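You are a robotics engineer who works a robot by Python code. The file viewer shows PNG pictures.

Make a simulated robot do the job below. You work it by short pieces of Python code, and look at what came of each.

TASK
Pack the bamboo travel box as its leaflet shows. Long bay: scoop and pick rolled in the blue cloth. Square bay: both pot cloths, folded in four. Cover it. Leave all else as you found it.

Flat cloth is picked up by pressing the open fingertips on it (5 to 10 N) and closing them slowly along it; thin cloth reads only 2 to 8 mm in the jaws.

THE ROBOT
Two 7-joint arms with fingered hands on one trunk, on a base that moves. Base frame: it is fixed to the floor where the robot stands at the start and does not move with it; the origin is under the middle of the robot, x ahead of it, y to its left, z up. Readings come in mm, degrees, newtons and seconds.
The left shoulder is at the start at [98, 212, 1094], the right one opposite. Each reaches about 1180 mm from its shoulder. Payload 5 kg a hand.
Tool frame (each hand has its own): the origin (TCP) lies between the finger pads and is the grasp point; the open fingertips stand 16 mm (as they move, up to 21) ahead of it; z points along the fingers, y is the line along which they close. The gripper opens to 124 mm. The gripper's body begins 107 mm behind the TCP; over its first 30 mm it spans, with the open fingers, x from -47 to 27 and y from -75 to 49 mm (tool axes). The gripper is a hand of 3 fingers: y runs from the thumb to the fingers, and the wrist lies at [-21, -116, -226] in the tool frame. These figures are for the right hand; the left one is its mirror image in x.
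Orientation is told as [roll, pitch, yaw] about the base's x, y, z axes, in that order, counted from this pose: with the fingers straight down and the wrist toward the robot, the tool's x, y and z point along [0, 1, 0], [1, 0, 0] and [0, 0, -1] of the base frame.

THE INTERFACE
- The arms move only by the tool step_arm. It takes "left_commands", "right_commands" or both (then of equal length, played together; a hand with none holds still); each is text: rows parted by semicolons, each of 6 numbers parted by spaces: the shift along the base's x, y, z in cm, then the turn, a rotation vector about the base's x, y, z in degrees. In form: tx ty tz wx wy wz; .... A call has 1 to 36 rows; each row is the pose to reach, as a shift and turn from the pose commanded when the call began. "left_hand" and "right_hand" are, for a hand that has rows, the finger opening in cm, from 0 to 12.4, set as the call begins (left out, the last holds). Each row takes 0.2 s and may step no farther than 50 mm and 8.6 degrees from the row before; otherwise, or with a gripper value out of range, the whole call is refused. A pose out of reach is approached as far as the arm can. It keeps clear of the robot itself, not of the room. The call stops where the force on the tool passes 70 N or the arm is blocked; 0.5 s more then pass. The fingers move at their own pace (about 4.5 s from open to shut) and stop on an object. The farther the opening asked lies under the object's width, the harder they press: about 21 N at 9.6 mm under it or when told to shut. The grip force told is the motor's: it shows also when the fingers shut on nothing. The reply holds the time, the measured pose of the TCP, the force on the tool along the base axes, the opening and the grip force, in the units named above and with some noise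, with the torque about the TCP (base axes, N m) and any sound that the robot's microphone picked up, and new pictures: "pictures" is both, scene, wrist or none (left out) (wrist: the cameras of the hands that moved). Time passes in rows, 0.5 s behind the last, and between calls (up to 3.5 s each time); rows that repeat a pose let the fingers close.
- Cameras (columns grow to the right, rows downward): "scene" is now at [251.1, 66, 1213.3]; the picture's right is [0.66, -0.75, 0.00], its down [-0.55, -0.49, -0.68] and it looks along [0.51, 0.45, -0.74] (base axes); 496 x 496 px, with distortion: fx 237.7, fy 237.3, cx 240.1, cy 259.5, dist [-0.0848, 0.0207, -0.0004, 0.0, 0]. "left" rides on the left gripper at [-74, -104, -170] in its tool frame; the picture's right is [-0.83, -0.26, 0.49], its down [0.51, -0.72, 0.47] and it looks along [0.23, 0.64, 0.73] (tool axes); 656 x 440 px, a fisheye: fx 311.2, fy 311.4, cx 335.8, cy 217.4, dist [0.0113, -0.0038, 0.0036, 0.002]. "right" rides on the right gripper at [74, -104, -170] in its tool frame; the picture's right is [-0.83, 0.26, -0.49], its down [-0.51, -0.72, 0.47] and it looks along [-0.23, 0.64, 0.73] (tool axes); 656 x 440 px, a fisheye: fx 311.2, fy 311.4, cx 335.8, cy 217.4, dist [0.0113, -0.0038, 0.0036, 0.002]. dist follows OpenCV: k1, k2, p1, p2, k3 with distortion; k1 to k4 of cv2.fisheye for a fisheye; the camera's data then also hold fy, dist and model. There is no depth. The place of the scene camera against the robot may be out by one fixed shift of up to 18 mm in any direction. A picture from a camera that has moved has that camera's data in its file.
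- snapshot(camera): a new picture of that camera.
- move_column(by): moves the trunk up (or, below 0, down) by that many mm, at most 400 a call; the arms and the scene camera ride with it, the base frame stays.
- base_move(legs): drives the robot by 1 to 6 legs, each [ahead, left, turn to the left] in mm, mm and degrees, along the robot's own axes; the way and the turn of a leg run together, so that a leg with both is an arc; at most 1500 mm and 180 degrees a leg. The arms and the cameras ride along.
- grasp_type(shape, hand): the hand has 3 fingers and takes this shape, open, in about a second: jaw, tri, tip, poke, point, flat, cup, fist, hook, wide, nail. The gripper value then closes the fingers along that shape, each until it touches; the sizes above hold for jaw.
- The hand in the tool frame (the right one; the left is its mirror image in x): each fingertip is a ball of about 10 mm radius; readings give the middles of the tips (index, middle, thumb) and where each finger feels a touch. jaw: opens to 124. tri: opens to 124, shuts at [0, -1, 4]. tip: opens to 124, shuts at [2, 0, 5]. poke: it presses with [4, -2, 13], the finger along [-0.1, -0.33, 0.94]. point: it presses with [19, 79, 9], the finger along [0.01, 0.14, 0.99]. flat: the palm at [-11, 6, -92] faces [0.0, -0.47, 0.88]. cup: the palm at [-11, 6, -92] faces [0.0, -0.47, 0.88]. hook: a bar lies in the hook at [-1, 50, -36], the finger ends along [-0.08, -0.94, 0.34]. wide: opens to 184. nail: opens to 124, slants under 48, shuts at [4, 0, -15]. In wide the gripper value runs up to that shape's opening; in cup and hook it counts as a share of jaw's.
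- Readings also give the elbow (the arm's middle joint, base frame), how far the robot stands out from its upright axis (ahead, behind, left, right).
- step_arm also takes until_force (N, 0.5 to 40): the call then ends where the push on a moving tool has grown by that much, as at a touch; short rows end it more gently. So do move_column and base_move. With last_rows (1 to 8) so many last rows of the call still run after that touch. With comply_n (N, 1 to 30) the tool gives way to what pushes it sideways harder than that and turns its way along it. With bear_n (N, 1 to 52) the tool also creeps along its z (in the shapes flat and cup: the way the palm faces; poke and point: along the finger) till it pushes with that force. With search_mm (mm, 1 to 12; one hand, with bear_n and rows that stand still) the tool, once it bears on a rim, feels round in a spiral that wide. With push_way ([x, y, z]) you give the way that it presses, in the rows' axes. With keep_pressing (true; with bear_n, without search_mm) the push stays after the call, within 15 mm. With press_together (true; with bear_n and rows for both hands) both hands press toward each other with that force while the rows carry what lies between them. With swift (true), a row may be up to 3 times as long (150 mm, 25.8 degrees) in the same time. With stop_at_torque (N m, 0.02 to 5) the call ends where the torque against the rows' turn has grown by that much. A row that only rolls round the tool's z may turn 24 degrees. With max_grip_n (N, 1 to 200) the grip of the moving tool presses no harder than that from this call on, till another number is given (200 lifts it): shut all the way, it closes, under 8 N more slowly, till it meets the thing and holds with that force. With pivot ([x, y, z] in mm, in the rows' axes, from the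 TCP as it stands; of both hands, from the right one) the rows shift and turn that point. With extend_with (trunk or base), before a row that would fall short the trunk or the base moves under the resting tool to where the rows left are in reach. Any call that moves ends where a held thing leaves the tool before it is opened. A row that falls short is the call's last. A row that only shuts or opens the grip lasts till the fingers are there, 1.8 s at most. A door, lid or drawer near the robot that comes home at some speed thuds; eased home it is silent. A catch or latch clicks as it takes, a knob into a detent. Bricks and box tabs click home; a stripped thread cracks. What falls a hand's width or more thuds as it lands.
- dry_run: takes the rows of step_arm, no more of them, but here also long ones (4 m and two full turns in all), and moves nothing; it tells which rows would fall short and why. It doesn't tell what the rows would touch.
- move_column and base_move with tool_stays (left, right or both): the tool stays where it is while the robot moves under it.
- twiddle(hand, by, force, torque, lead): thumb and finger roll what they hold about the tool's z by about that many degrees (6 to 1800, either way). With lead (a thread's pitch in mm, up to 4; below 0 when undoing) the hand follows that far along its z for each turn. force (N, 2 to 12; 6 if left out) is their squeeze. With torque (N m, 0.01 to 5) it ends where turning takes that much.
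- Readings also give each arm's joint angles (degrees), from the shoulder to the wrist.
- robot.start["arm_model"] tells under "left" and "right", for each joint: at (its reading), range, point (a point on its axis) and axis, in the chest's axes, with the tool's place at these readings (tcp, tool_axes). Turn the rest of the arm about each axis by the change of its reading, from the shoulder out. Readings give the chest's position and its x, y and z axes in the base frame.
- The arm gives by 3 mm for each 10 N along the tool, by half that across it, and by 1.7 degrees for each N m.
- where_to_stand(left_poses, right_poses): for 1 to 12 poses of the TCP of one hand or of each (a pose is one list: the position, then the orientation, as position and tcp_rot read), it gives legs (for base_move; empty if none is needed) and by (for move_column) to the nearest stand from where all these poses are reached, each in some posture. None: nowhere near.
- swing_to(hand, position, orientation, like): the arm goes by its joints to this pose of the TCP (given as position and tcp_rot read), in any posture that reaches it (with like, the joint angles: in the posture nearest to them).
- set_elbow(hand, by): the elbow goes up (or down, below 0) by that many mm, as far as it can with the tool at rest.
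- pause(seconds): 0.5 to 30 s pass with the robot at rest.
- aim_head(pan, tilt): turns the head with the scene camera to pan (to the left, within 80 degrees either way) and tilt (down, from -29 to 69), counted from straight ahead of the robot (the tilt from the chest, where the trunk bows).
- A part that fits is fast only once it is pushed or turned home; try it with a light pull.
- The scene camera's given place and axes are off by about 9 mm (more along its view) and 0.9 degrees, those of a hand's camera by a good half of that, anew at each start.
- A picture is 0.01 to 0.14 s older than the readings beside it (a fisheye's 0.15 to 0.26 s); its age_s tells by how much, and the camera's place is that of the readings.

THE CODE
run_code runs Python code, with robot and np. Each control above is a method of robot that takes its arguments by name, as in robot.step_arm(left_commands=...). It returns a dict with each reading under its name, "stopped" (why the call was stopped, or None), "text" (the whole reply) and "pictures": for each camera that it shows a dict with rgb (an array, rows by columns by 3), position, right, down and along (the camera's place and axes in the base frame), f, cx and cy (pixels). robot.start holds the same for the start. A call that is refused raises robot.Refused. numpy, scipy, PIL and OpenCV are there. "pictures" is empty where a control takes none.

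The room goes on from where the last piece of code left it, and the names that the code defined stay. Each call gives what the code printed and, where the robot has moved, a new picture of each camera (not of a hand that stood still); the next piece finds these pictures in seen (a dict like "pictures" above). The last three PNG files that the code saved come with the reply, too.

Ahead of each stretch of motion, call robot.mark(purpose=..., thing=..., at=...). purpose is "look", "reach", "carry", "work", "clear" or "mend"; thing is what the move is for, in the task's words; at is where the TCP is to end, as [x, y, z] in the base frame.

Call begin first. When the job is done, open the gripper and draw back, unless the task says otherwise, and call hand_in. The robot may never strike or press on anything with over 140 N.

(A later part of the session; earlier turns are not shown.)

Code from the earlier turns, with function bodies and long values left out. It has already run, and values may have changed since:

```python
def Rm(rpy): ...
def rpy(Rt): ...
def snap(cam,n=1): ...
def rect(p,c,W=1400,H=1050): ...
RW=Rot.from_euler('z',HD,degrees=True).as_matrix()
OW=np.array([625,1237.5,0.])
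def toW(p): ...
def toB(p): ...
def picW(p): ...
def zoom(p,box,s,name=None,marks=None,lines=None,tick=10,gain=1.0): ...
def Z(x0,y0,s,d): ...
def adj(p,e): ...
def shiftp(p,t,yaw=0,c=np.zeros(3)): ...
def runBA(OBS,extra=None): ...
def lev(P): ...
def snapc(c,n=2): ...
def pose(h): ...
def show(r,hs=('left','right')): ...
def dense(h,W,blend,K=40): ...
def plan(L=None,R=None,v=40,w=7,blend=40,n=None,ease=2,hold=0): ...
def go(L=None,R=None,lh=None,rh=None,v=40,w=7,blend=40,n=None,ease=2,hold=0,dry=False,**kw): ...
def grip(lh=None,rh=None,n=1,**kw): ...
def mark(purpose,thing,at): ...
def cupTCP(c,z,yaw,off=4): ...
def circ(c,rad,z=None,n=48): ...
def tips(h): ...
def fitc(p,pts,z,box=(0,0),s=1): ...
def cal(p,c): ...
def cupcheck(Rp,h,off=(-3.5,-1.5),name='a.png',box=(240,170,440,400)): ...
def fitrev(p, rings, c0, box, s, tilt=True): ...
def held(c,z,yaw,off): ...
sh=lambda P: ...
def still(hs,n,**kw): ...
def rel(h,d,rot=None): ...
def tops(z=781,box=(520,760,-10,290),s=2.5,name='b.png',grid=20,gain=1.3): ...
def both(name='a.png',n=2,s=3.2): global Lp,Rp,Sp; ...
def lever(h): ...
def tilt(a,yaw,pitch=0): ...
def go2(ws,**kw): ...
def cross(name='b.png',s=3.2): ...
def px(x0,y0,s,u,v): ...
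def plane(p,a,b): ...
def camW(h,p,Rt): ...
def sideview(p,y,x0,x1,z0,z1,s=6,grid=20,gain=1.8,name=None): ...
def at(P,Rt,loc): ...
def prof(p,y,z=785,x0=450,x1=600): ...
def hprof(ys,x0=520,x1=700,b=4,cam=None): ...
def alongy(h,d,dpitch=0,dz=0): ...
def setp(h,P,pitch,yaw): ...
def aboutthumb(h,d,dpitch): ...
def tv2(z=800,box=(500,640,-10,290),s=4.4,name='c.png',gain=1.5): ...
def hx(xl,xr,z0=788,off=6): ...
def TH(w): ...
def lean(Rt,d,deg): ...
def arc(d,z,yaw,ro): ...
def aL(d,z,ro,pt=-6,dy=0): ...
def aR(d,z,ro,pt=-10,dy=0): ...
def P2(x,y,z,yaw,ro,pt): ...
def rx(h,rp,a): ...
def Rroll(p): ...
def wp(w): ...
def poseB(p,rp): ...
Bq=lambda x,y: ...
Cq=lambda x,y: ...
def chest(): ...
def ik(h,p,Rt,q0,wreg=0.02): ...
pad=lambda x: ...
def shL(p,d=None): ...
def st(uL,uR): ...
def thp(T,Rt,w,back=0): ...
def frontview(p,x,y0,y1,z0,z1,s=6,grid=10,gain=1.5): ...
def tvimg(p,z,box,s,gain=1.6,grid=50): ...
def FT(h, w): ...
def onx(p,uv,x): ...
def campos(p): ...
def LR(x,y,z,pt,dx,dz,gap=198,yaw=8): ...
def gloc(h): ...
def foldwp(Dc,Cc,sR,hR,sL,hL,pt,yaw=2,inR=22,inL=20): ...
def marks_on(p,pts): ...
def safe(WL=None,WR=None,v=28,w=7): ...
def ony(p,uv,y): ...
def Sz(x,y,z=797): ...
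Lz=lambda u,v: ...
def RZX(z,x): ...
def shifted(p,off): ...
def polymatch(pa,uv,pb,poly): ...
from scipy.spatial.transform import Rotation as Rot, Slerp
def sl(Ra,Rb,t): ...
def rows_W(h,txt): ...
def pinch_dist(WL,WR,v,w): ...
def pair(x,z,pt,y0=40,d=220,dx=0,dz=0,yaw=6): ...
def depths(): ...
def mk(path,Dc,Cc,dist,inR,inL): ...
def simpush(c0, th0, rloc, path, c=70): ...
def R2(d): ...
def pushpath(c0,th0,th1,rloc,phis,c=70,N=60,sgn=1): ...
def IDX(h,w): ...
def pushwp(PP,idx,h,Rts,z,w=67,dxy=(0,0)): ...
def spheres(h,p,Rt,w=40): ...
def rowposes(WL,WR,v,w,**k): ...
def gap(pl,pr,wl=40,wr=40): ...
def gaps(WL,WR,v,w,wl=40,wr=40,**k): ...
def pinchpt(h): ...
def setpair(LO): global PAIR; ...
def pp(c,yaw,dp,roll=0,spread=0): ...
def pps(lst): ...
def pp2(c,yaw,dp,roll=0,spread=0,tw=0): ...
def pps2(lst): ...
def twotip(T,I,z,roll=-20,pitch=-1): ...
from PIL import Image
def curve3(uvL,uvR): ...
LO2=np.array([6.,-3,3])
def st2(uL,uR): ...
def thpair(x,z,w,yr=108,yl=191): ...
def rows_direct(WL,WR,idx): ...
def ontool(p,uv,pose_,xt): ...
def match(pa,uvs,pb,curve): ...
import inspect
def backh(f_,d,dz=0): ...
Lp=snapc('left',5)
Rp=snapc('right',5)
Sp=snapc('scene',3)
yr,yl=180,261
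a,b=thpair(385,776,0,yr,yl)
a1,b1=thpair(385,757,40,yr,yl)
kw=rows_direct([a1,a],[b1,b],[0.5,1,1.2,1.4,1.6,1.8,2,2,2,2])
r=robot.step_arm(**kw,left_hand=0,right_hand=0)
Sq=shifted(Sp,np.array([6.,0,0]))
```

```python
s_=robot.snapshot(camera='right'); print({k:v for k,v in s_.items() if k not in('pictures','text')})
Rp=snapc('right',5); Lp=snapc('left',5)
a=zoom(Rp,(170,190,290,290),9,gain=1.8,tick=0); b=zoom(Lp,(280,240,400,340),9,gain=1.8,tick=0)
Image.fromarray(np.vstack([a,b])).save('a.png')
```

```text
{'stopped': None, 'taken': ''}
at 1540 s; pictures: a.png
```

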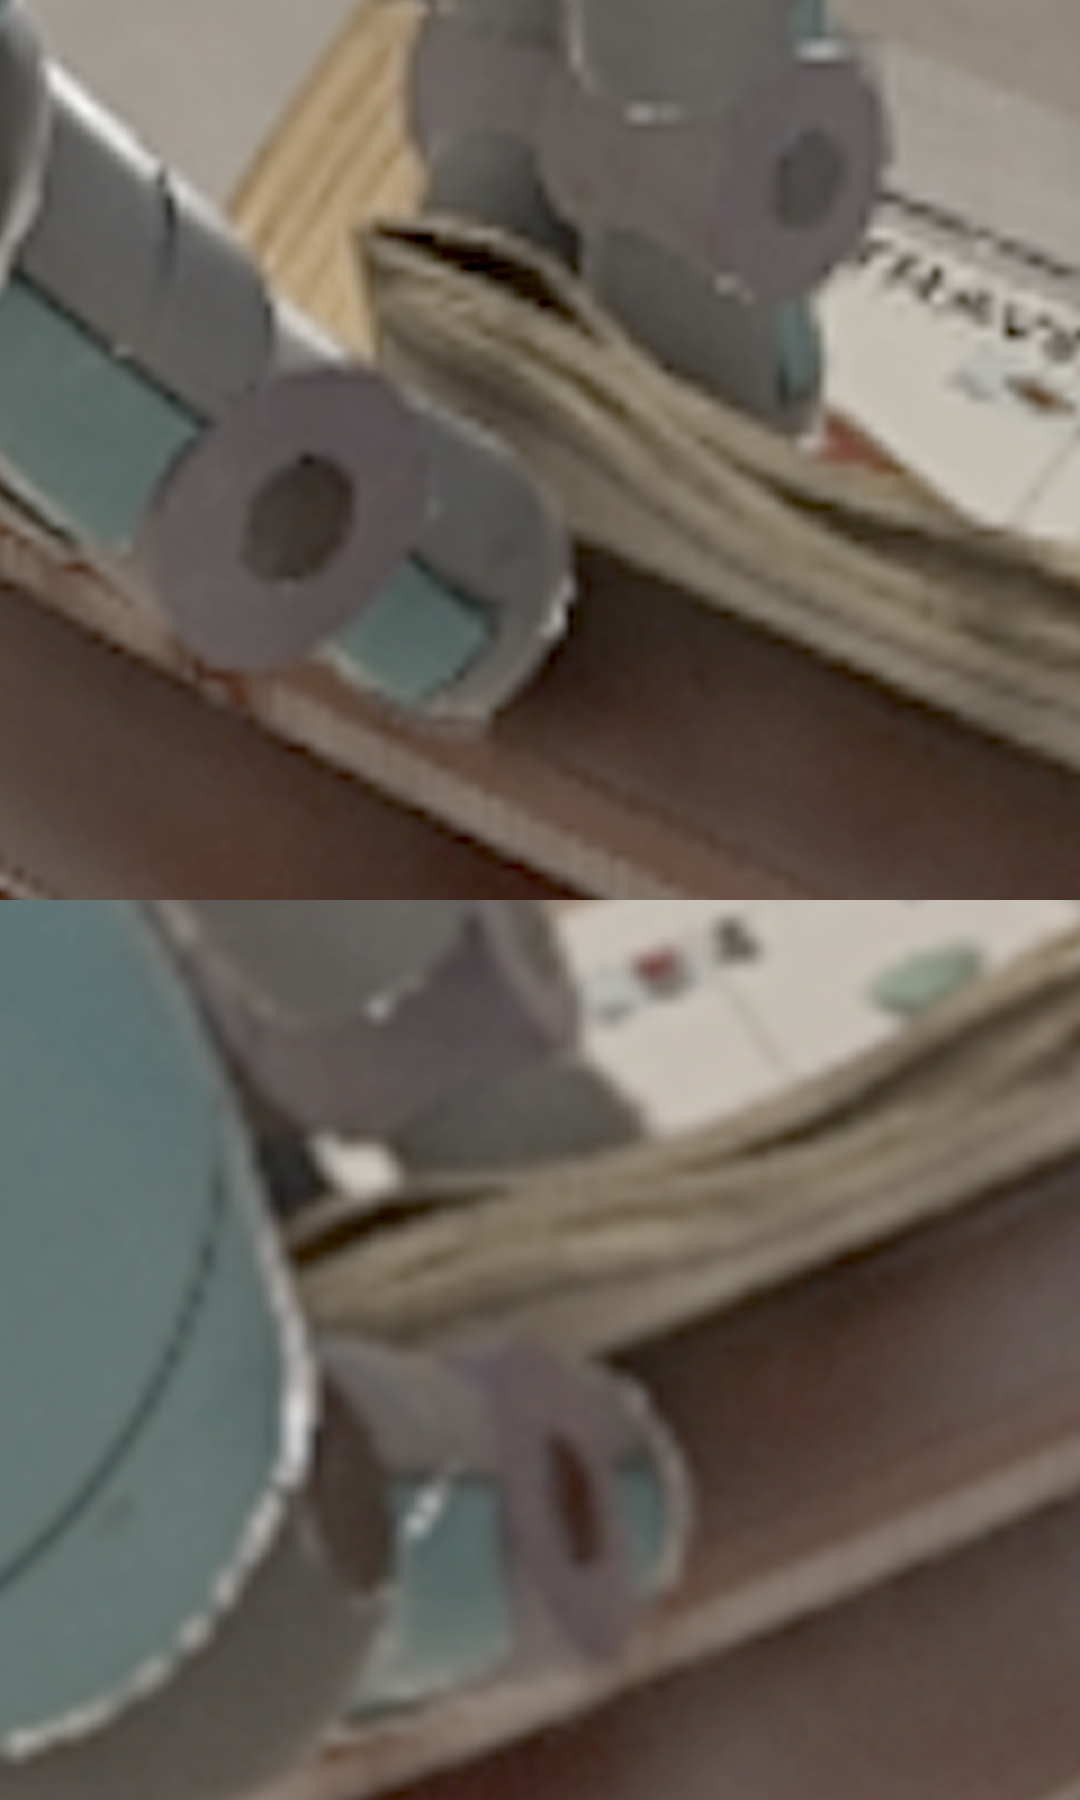

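```python
pl,Rl_=pose('left')
r=go([(pl+[-2,0,3],Rl_)],None,n=2,ease=1,hold=4)
print(tips('left').round())
both('a.png',2)
```

```text
L p [387.8 257.8 795.4] rpy [ -0.2 -76.1 -21.2] F [1.5 0.2 5.4] T [  9.  17. -29.] w 0.0 g 15.8 elb [ 43. 710. 990.]
t 1541.6 stopped: None ["left joints allow a turn about the tool's z of: [90.0, -110.0]"]
[[391. 249. 797.]
 [400. 271. 797.]
 [387. 258. 777.]]
at 1542 s; pictures: scene, a.png
```

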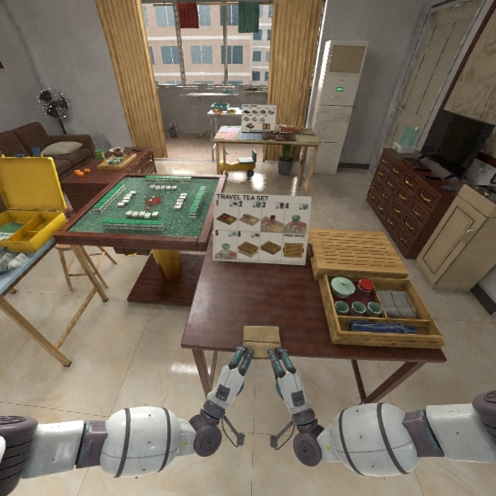

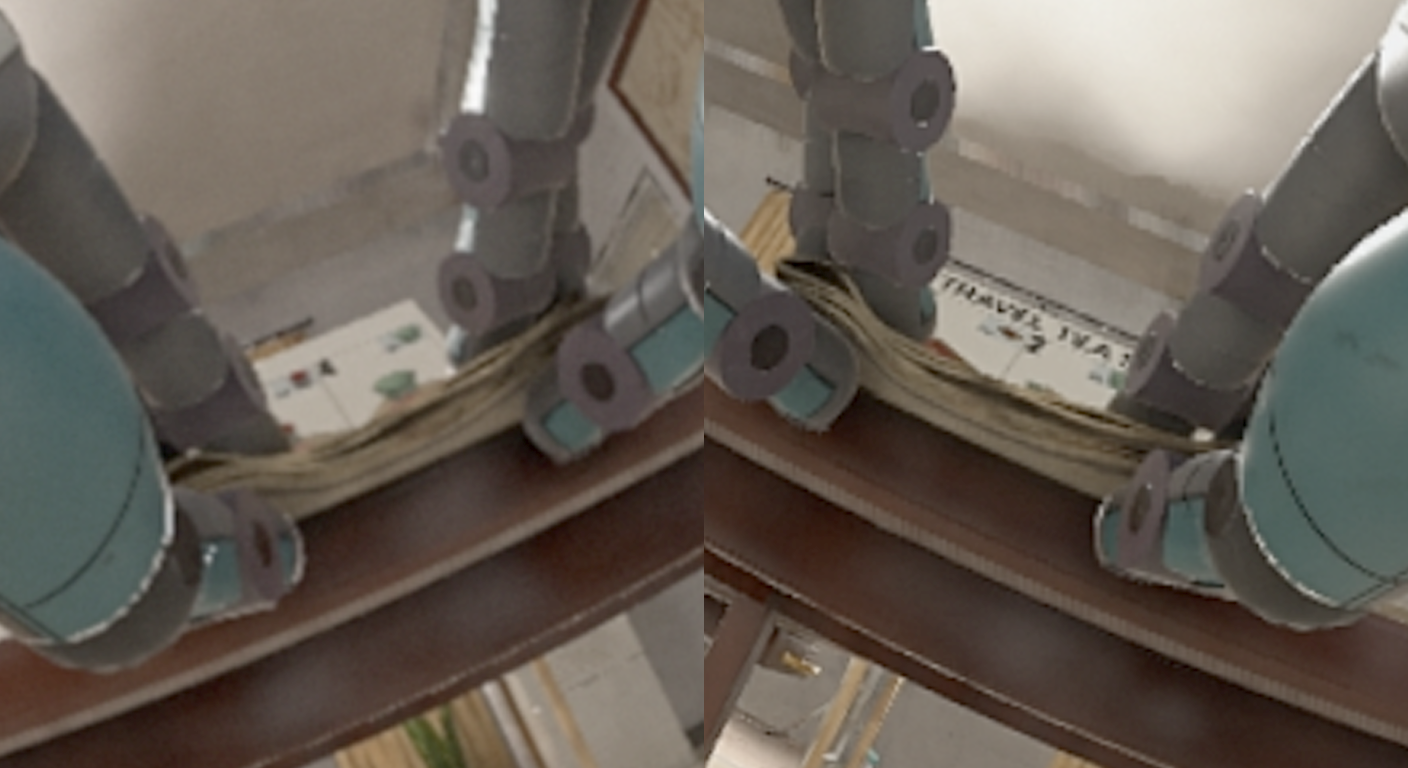

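```python
c0,yw0=setpair(LO2); yc=c0[1]
WL,WR=pps([((390,yc,812),0,5,0,0),((412,yc,865),0,16,0,-1),((448,yc,918),0,26,0,-2),((470,yc,955),0,32,0,-3)])
print(gaps(WL,WR,16,6,0,0)[::3])
if safe(WL,WR,16,6):
    mark('carry','beige pot cloth',[603,-345,845])
    r=go(WL,WR,v=16,w=6,blend=15)
both('a.png',2)
```

```text
centre [387.  221.3 784.1] yaw 2.8 roll 0.0 d 81.1
[(28, 0, 0), (28, 0, 0), (27, 0, 0), (27, 0, 0), (26, 0, 0)]
L p [477.3 257.2 965.6] rpy [-18.  -44.9  -7.7] F [1.  0.4 1.1] T [  6.  22. -25.] w 0.0 g 15.8 elb [ 114.  789. 1097.]
R p [468.4 181.8 960.6] rpy [ 13.3 -44.4   5.9] F [ 1.6 -0.2 -1.1] T [ 6. -5. 20.] w 0.0 g 16.2 elb [ 174. -316. 1205.]
t 1545.3 stopped: None ["left joints allow a turn about the tool's z of: [300.0, -150.0]", "right joints allow a turn about the tool's z of: [120.0, -300.0]"]
at 1545 s; pictures: scene, right, left, a.png
```

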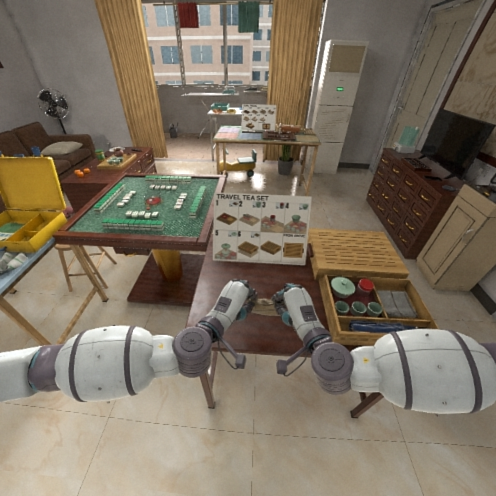

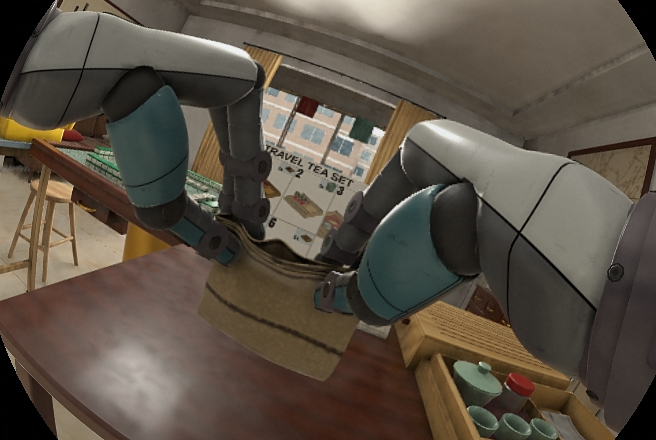

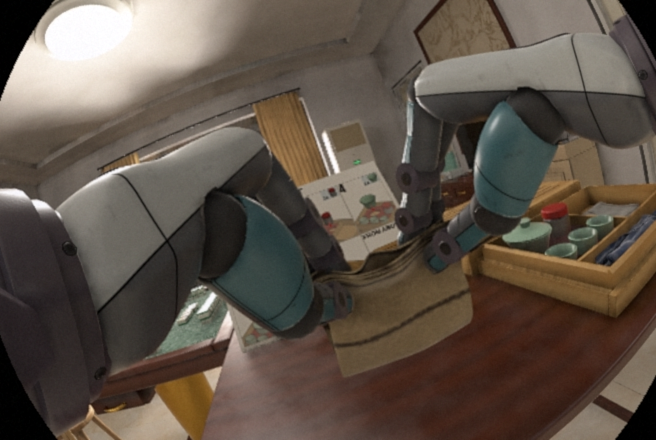

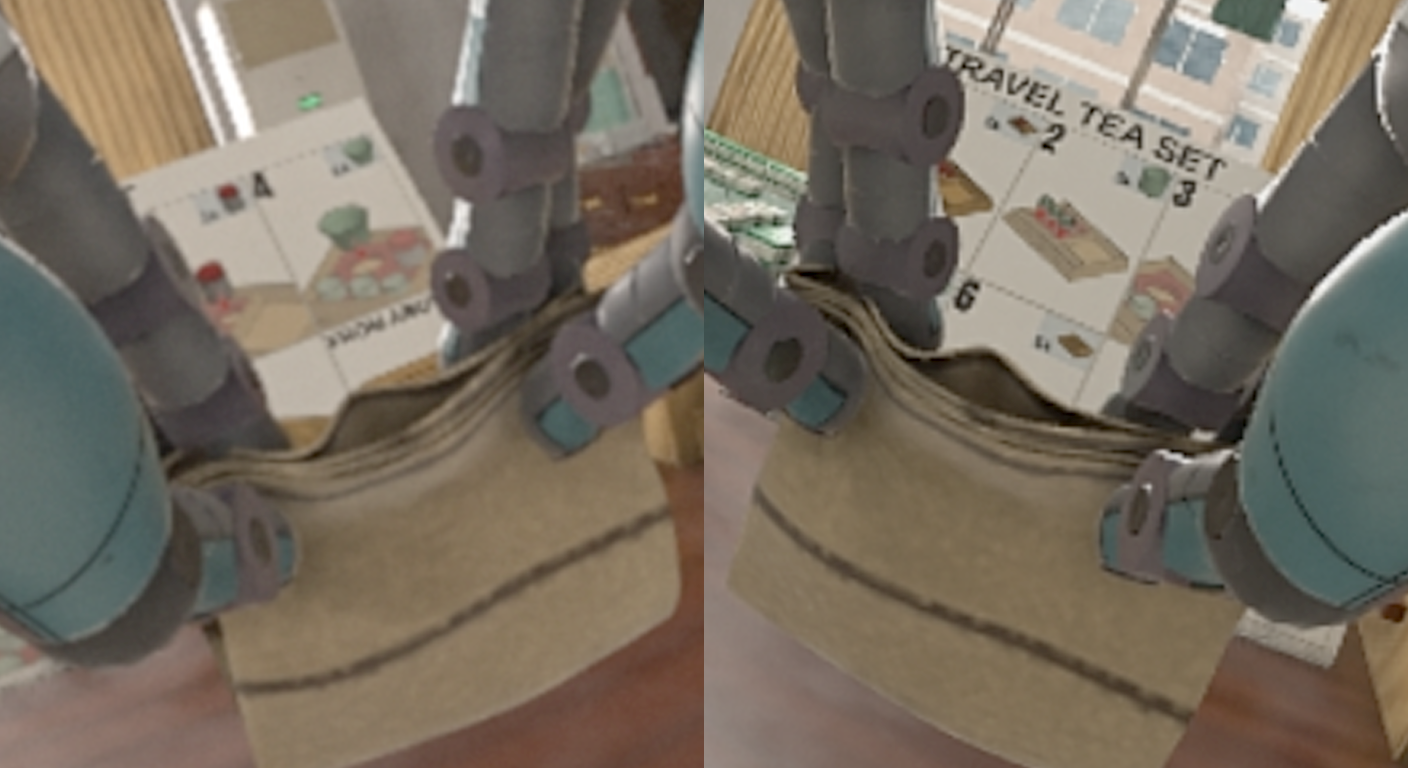

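```python
print(st2((344,376),(197.5,312)),st2((471,321),(324,380)))
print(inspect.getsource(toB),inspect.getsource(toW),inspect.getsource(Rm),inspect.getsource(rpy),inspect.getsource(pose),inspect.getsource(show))
print(RW,OW)
print(r['text'][-500:])
Sp=snapc('scene',4); zoom(Sp,(290,215,460,360),6,name='b.png',gain=1.4,tick=0)
```

```text
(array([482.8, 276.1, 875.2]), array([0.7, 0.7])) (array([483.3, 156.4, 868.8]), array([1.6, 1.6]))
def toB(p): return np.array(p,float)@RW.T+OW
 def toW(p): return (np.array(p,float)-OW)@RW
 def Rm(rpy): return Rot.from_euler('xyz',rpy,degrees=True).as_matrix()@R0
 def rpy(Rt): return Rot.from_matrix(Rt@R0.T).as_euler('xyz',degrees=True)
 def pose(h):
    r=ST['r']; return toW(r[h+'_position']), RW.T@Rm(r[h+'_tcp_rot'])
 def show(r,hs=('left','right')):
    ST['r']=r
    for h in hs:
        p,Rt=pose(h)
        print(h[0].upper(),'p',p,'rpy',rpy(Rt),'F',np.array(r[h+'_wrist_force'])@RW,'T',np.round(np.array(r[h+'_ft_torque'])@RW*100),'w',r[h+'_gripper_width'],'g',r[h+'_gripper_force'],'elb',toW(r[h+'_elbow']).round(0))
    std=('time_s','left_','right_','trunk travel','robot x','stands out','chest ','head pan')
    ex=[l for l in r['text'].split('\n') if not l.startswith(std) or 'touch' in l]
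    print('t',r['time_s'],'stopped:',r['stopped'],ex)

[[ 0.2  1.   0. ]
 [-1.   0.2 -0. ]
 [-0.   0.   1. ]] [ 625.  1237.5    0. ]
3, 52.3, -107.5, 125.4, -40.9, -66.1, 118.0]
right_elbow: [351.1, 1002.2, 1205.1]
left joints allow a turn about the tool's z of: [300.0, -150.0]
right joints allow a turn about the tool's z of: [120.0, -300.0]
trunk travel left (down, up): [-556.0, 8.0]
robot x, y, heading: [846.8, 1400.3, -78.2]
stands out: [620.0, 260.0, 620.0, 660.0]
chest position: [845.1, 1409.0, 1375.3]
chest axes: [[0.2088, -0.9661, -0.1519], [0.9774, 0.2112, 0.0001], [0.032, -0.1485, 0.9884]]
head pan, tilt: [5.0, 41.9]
at 1545 s; pictures: b.png
```

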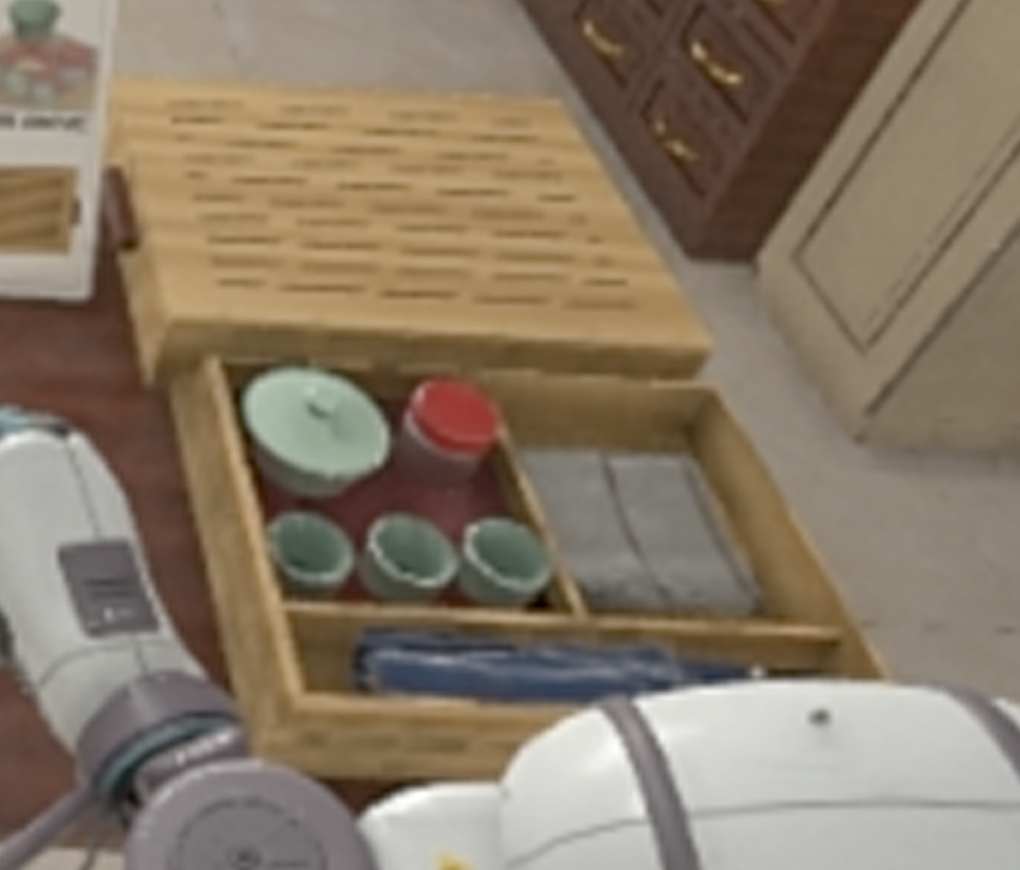

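```python
def Rx(a): return Rot.from_euler('x',a,degrees=True).as_matrix()
def Rtray(h,t,yaw=0): 
    return Rot.from_euler('z',yaw,degrees=True).as_matrix()@(Rx(t)@Rm([0,0,-90]) if h=='right' else Rx(-t)@Rm([0,0,90]))
def dryl(WL,WR,d=(0,0,0)):
    d=np.array(d,float)
    sh_=lambda W: None if W is None else [(np.array(w[0])-d,w[1]) for w in W]
    a,b=sh_(WL),sh_(WR); n=len(a or b)
    return robot.dry_run(**rows_direct(a,b,list(range(1,n+1))))['text']
for bx in (20,70,120):
  for t in (35,):
    d=(bx+114,-505,0)
    WL=[([700,-120,980],Rm([0,-10,30])),([860,-60,900],Rtray('left',t)),([887,-80,835],Rtray('left',t)),([887,-80,930],Rtray('left',t)),([588,-20,930],Rtray('left',t)),([588,-20,863],Rtray('left',t))]
    WR=[([700,-400,980],Rm([0,-10,-30])),([887,-385,835],Rtray('right',t)),([887,-465,835],Rtray('right',t)),([887,-465,930],Rtray('right',t)),([588,-400,930],Rtray('right',t)),([588,-400,863],Rtray('right',t))]
    print(bx,t,dryl(WL,WR,d)[:900]); print()
```

```text
20 35 every row is in reach
left fingertips at the last pose, as now bent (base frame): [[1193.0, 885.0, 857.0], [1187.0, 907.0, 858.0], [1177.0, 889.0, 870.0]]
right fingertips at the last pose, as now bent (base frame): [[821.0, 804.0, 854.0], [815.0, 828.0, 855.0], [835.0, 816.0, 867.0]]

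70 35 every row is in reach
left fingertips at the last pose, as now bent (base frame): [[1183.0, 934.0, 857.0], [1177.0, 956.0, 858.0], [1167.0, 938.0, 870.0]]
right fingertips at the last pose, as now bent (base frame): [[810.0, 853.0, 854.0], [805.0, 877.0, 855.0], [825.0, 865.0, 867.0]]

120 35 every row is in reach
left fingertips at the last pose, as now bent (base frame): [[1173.0, 983.0, 857.0], [1166.0, 1005.0, 858.0], [1156.0, 987.0, 870.0]]
right fingertips at the last pose, as now bent (base frame): [[800.0, 902.0, 854.0], [794.0, 926.0, 855.0], [815.0, 914.0, 867.0]]
at 1545 s; pictures: scene
```

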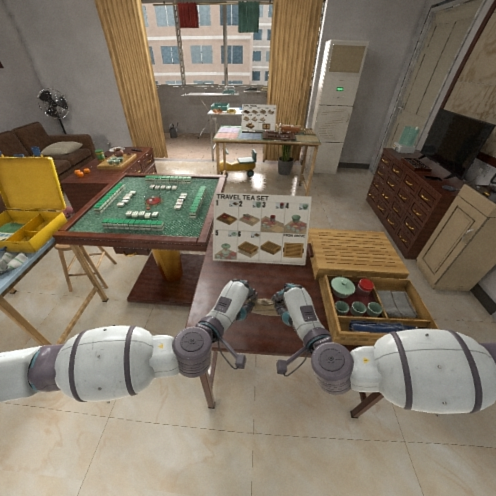

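```python
d=(164,-505,0)
WL,WR=pps([((655,-300,930),0,14),((680,-305,894),0,0),((658,-305,878),0,0),((630,-305,860),0,0),((603,-305,838),0,0),((565,-305,858),0,0)])
t=dryl(WL,WR,d); print(t[:300])
if t.startswith('every row'):
    r=robot.base_move(legs=[[164,-505,0]]); show(r)
    print(toW(list(r['robot x, y, heading'][:2])+[0]) if 'robot x, y, heading' in r else [l for l in r['text'].split('\n') if l.startswith('robot x')])
    c0,yw0=setpair(LO2)
    both('a.png',3)
    zoom(Sp,(170,200,370,400),5,name='b.png',gain=1.4,tick=0)
```

```text
every row is in reach
left fingertips at the last pose, as now bent (base frame): [[931.0, 887.0, 871.0], [953.0, 882.0, 869.0], [939.0, 892.0, 852.0]]
right fingertips at the last pose, as now bent (base frame): [[874.0, 881.0, 868.0], [852.0, 869.0, 868.0], [863.0, 881.0, 847.0]]
L p [ 646.2 -245.9  965.2] rpy [-18.  -44.9  -7.5] F [1.4 0.1 1.5] T [ 10.  31. -22.] w 0.0 g 16.1 elb [ 281.  285. 1097.]
R p [ 637.1 -321.   960.6] rpy [ 13.4 -44.4   6. ] F [ 1.4 -0.6 -1.3] T [ 8. -9. 20.] w 0.0 g 16.1 elb [ 344. -820. 1205.]
t 1550.7 stopped: None []
[  54.5 -253.8    0. ]
centre [ 637.9 -281.2  954.1] yaw -0.1 roll -0.5 d 78.2
at 1551 s; pictures: scene, right, left, a.png, b.png
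```

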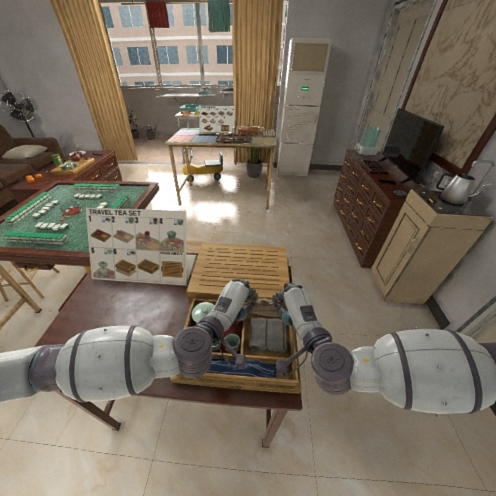

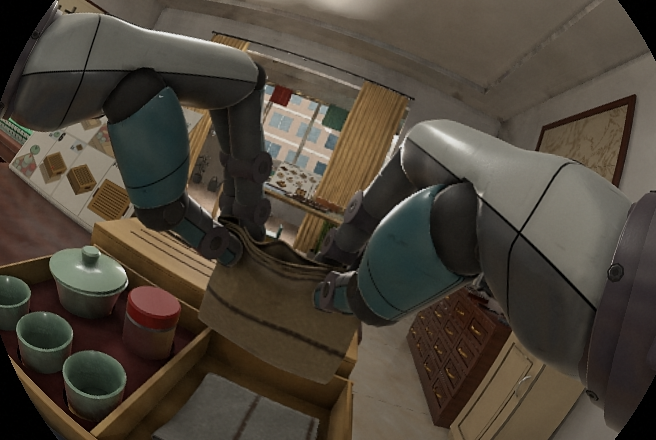

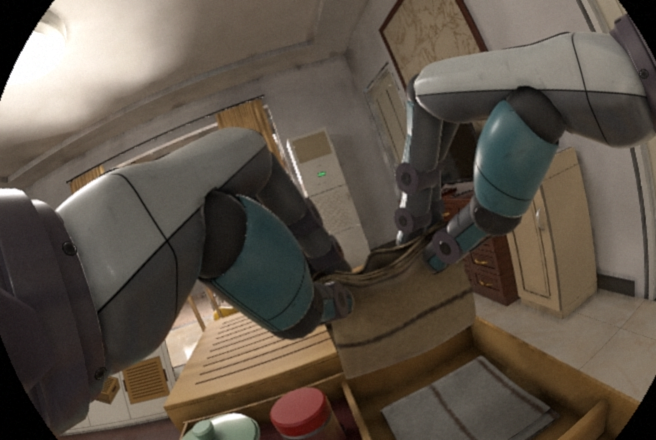

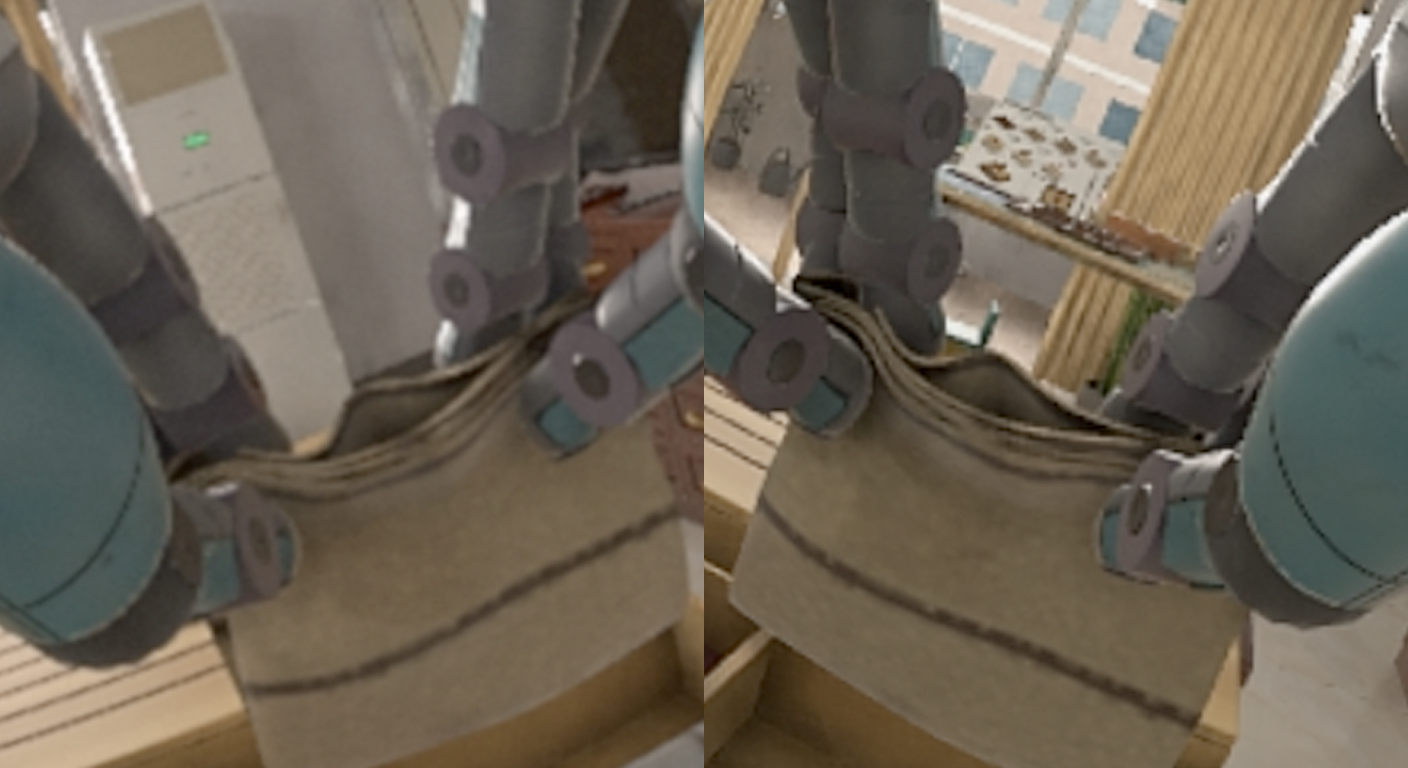

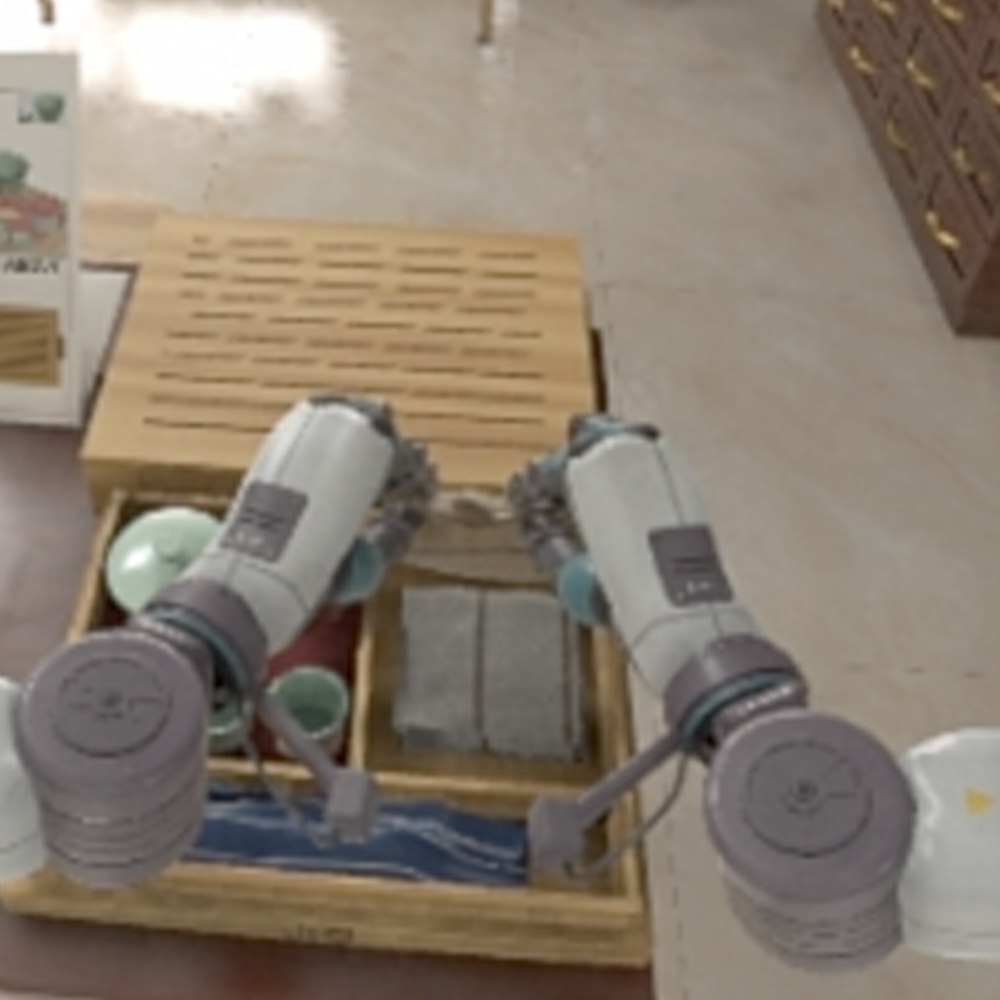

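```python
a=zoom(Lp,(320,300,620,440),4.5,gain=1.7,tick=10); b=zoom(Rp,(90,300,390,440),4.5,gain=1.7,tick=10)
Image.fromarray(np.vstack([a,b])).save('a.png')
Sq=shifted(Sp,np.array([6.,0,0]))
Image.fromarray(np.hstack([tvimg(Sq,798,(500,740,-410,-200),3,gain=1.4),tvimg(shifted(Lp,LO2),798,(500,740,-410,-200),3,gain=1.8),tvimg(Rp,798,(500,740,-410,-200),3,gain=1.8)])).save('b.png')
```

```text
at 1551 s; pictures: a.png, b.png
```

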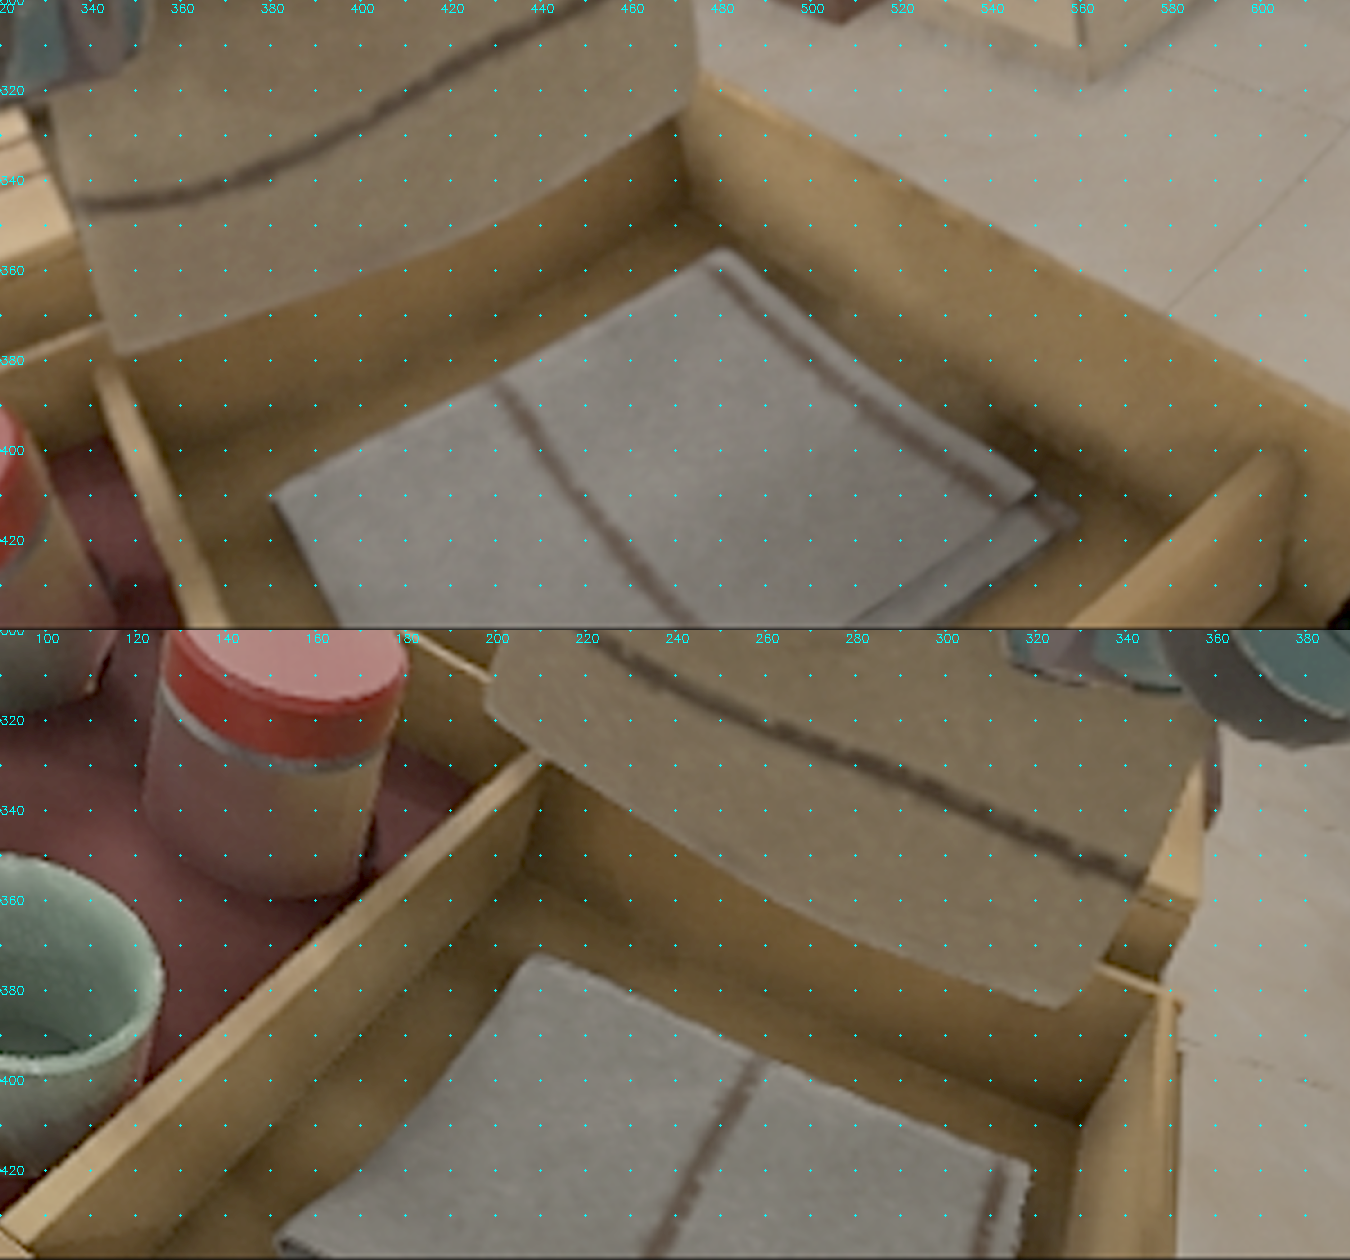

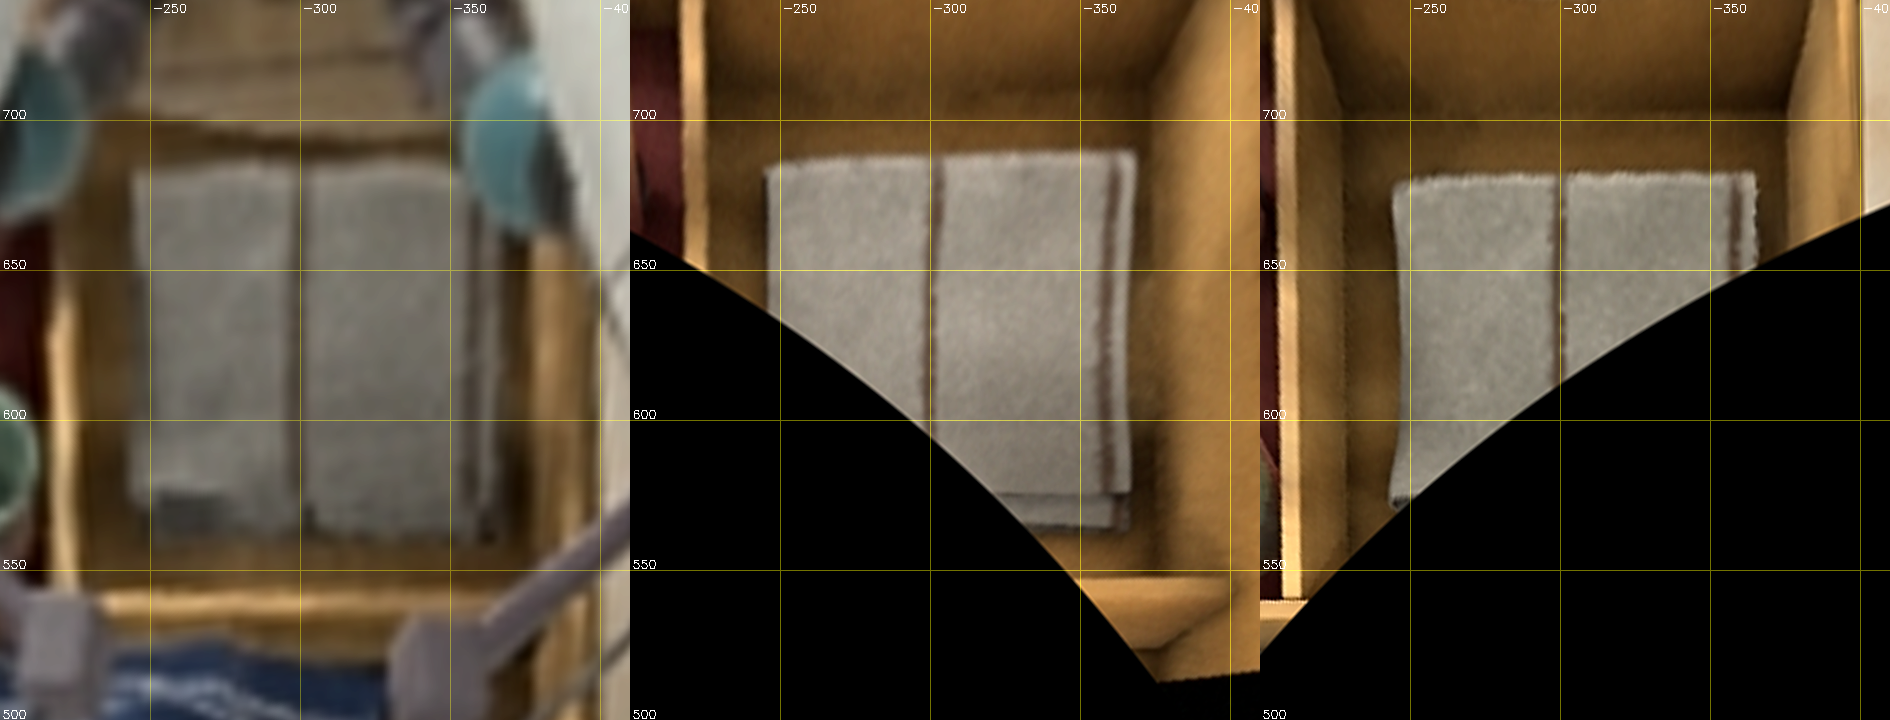

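```python
for nm,a,b in [('grey FL',(381,409.5),(208,372.5)),('grey FR',(481,355.5),(319,419)),('grey mid',(430,384),(258,395)),('fold L',(345.5,378.5),(198,317)),('fold R',(473,324),(326,383)),('floor FR',(473,347),(330,409))]:
    print(nm,st2(a,b),st(a,b)[0].round(1))
print(pinchpt('left')-LO2,pinchpt('right'))
```

```text
grey FL (array([ 673. , -245.6,  804.2]), array([2.5, 2.5])) [ 660.5 -249.   814.2]
grey FR (array([ 680.4, -364.4,  802.2]), array([1.9, 1.9])) [ 668.9 -362.1  811.1]
grey mid (array([ 673.4, -299.6,  807.1]), array([2.4, 2.4])) [ 661.5 -300.2  816.4]
fold L (array([ 653.8, -227.2,  869.9]), array([1.2, 1.2])) [ 641.9 -231.5  876.8]
fold R (array([ 655.9, -349.3,  863.1]), array([0.7, 0.7])) [ 645.3 -347.7  869.3]
floor FR (array([ 725.9, -379.3,  783.2]), array([1.1, 1.1])) [ 712.2 -376.3  793. ]
[ 638.  -242.1  953.7] [ 637.9 -320.2  954.4]
at 1551 s; pictures: none, as the robot has not moved
```

```python
yb=-300.5
WL,WR=pps([((654,-298,930),1,0),((664,yb,893),1.5,0),((647,yb,880),1.5,0),((626,yb,863),1.5,0)])
v=[14,10,8,8]
if safe(WL,WR,v,6):
    r=go(WL,WR,v=v,w=6,blend=10)
both('a.png',3)
Sq=shifted(Sp,np.array([6.,0,0]))
Image.fromarray(np.hstack([tvimg(Sq,806,(500,740,-410,-200),3,gain=1.4),tvimg(shifted(Lp,LO2),806,(500,740,-410,-200),3,gain=1.8),tvimg(Rp,806,(500,740,-410,-200),3,gain=1.8)])).save('b.png')
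```

```text
L p [ 633.1 -264.9  874.6] rpy [-17.4 -44.8  -6.4] F [1.4 0.3 1.4] T [  8.  29. -26.] w 0.0 g 15.9 elb [ 264.  250. 1048.]
R p [ 625.9 -340.1  869.9] rpy [ 14.  -44.5   7.1] F [ 1.6 -0.3 -1.4] T [  9. -12.  19.] w 0.0 g 16.1 elb [ 327. -815. 1169.]
t 1554.2 stopped: None ["left joints allow a turn about the tool's z of: [300.0, -190.0]", "right joints allow a turn about the tool's z of: [180.0, -120.0]"]
at 1554 s; pictures: scene, right, left, a.png, b.png
```

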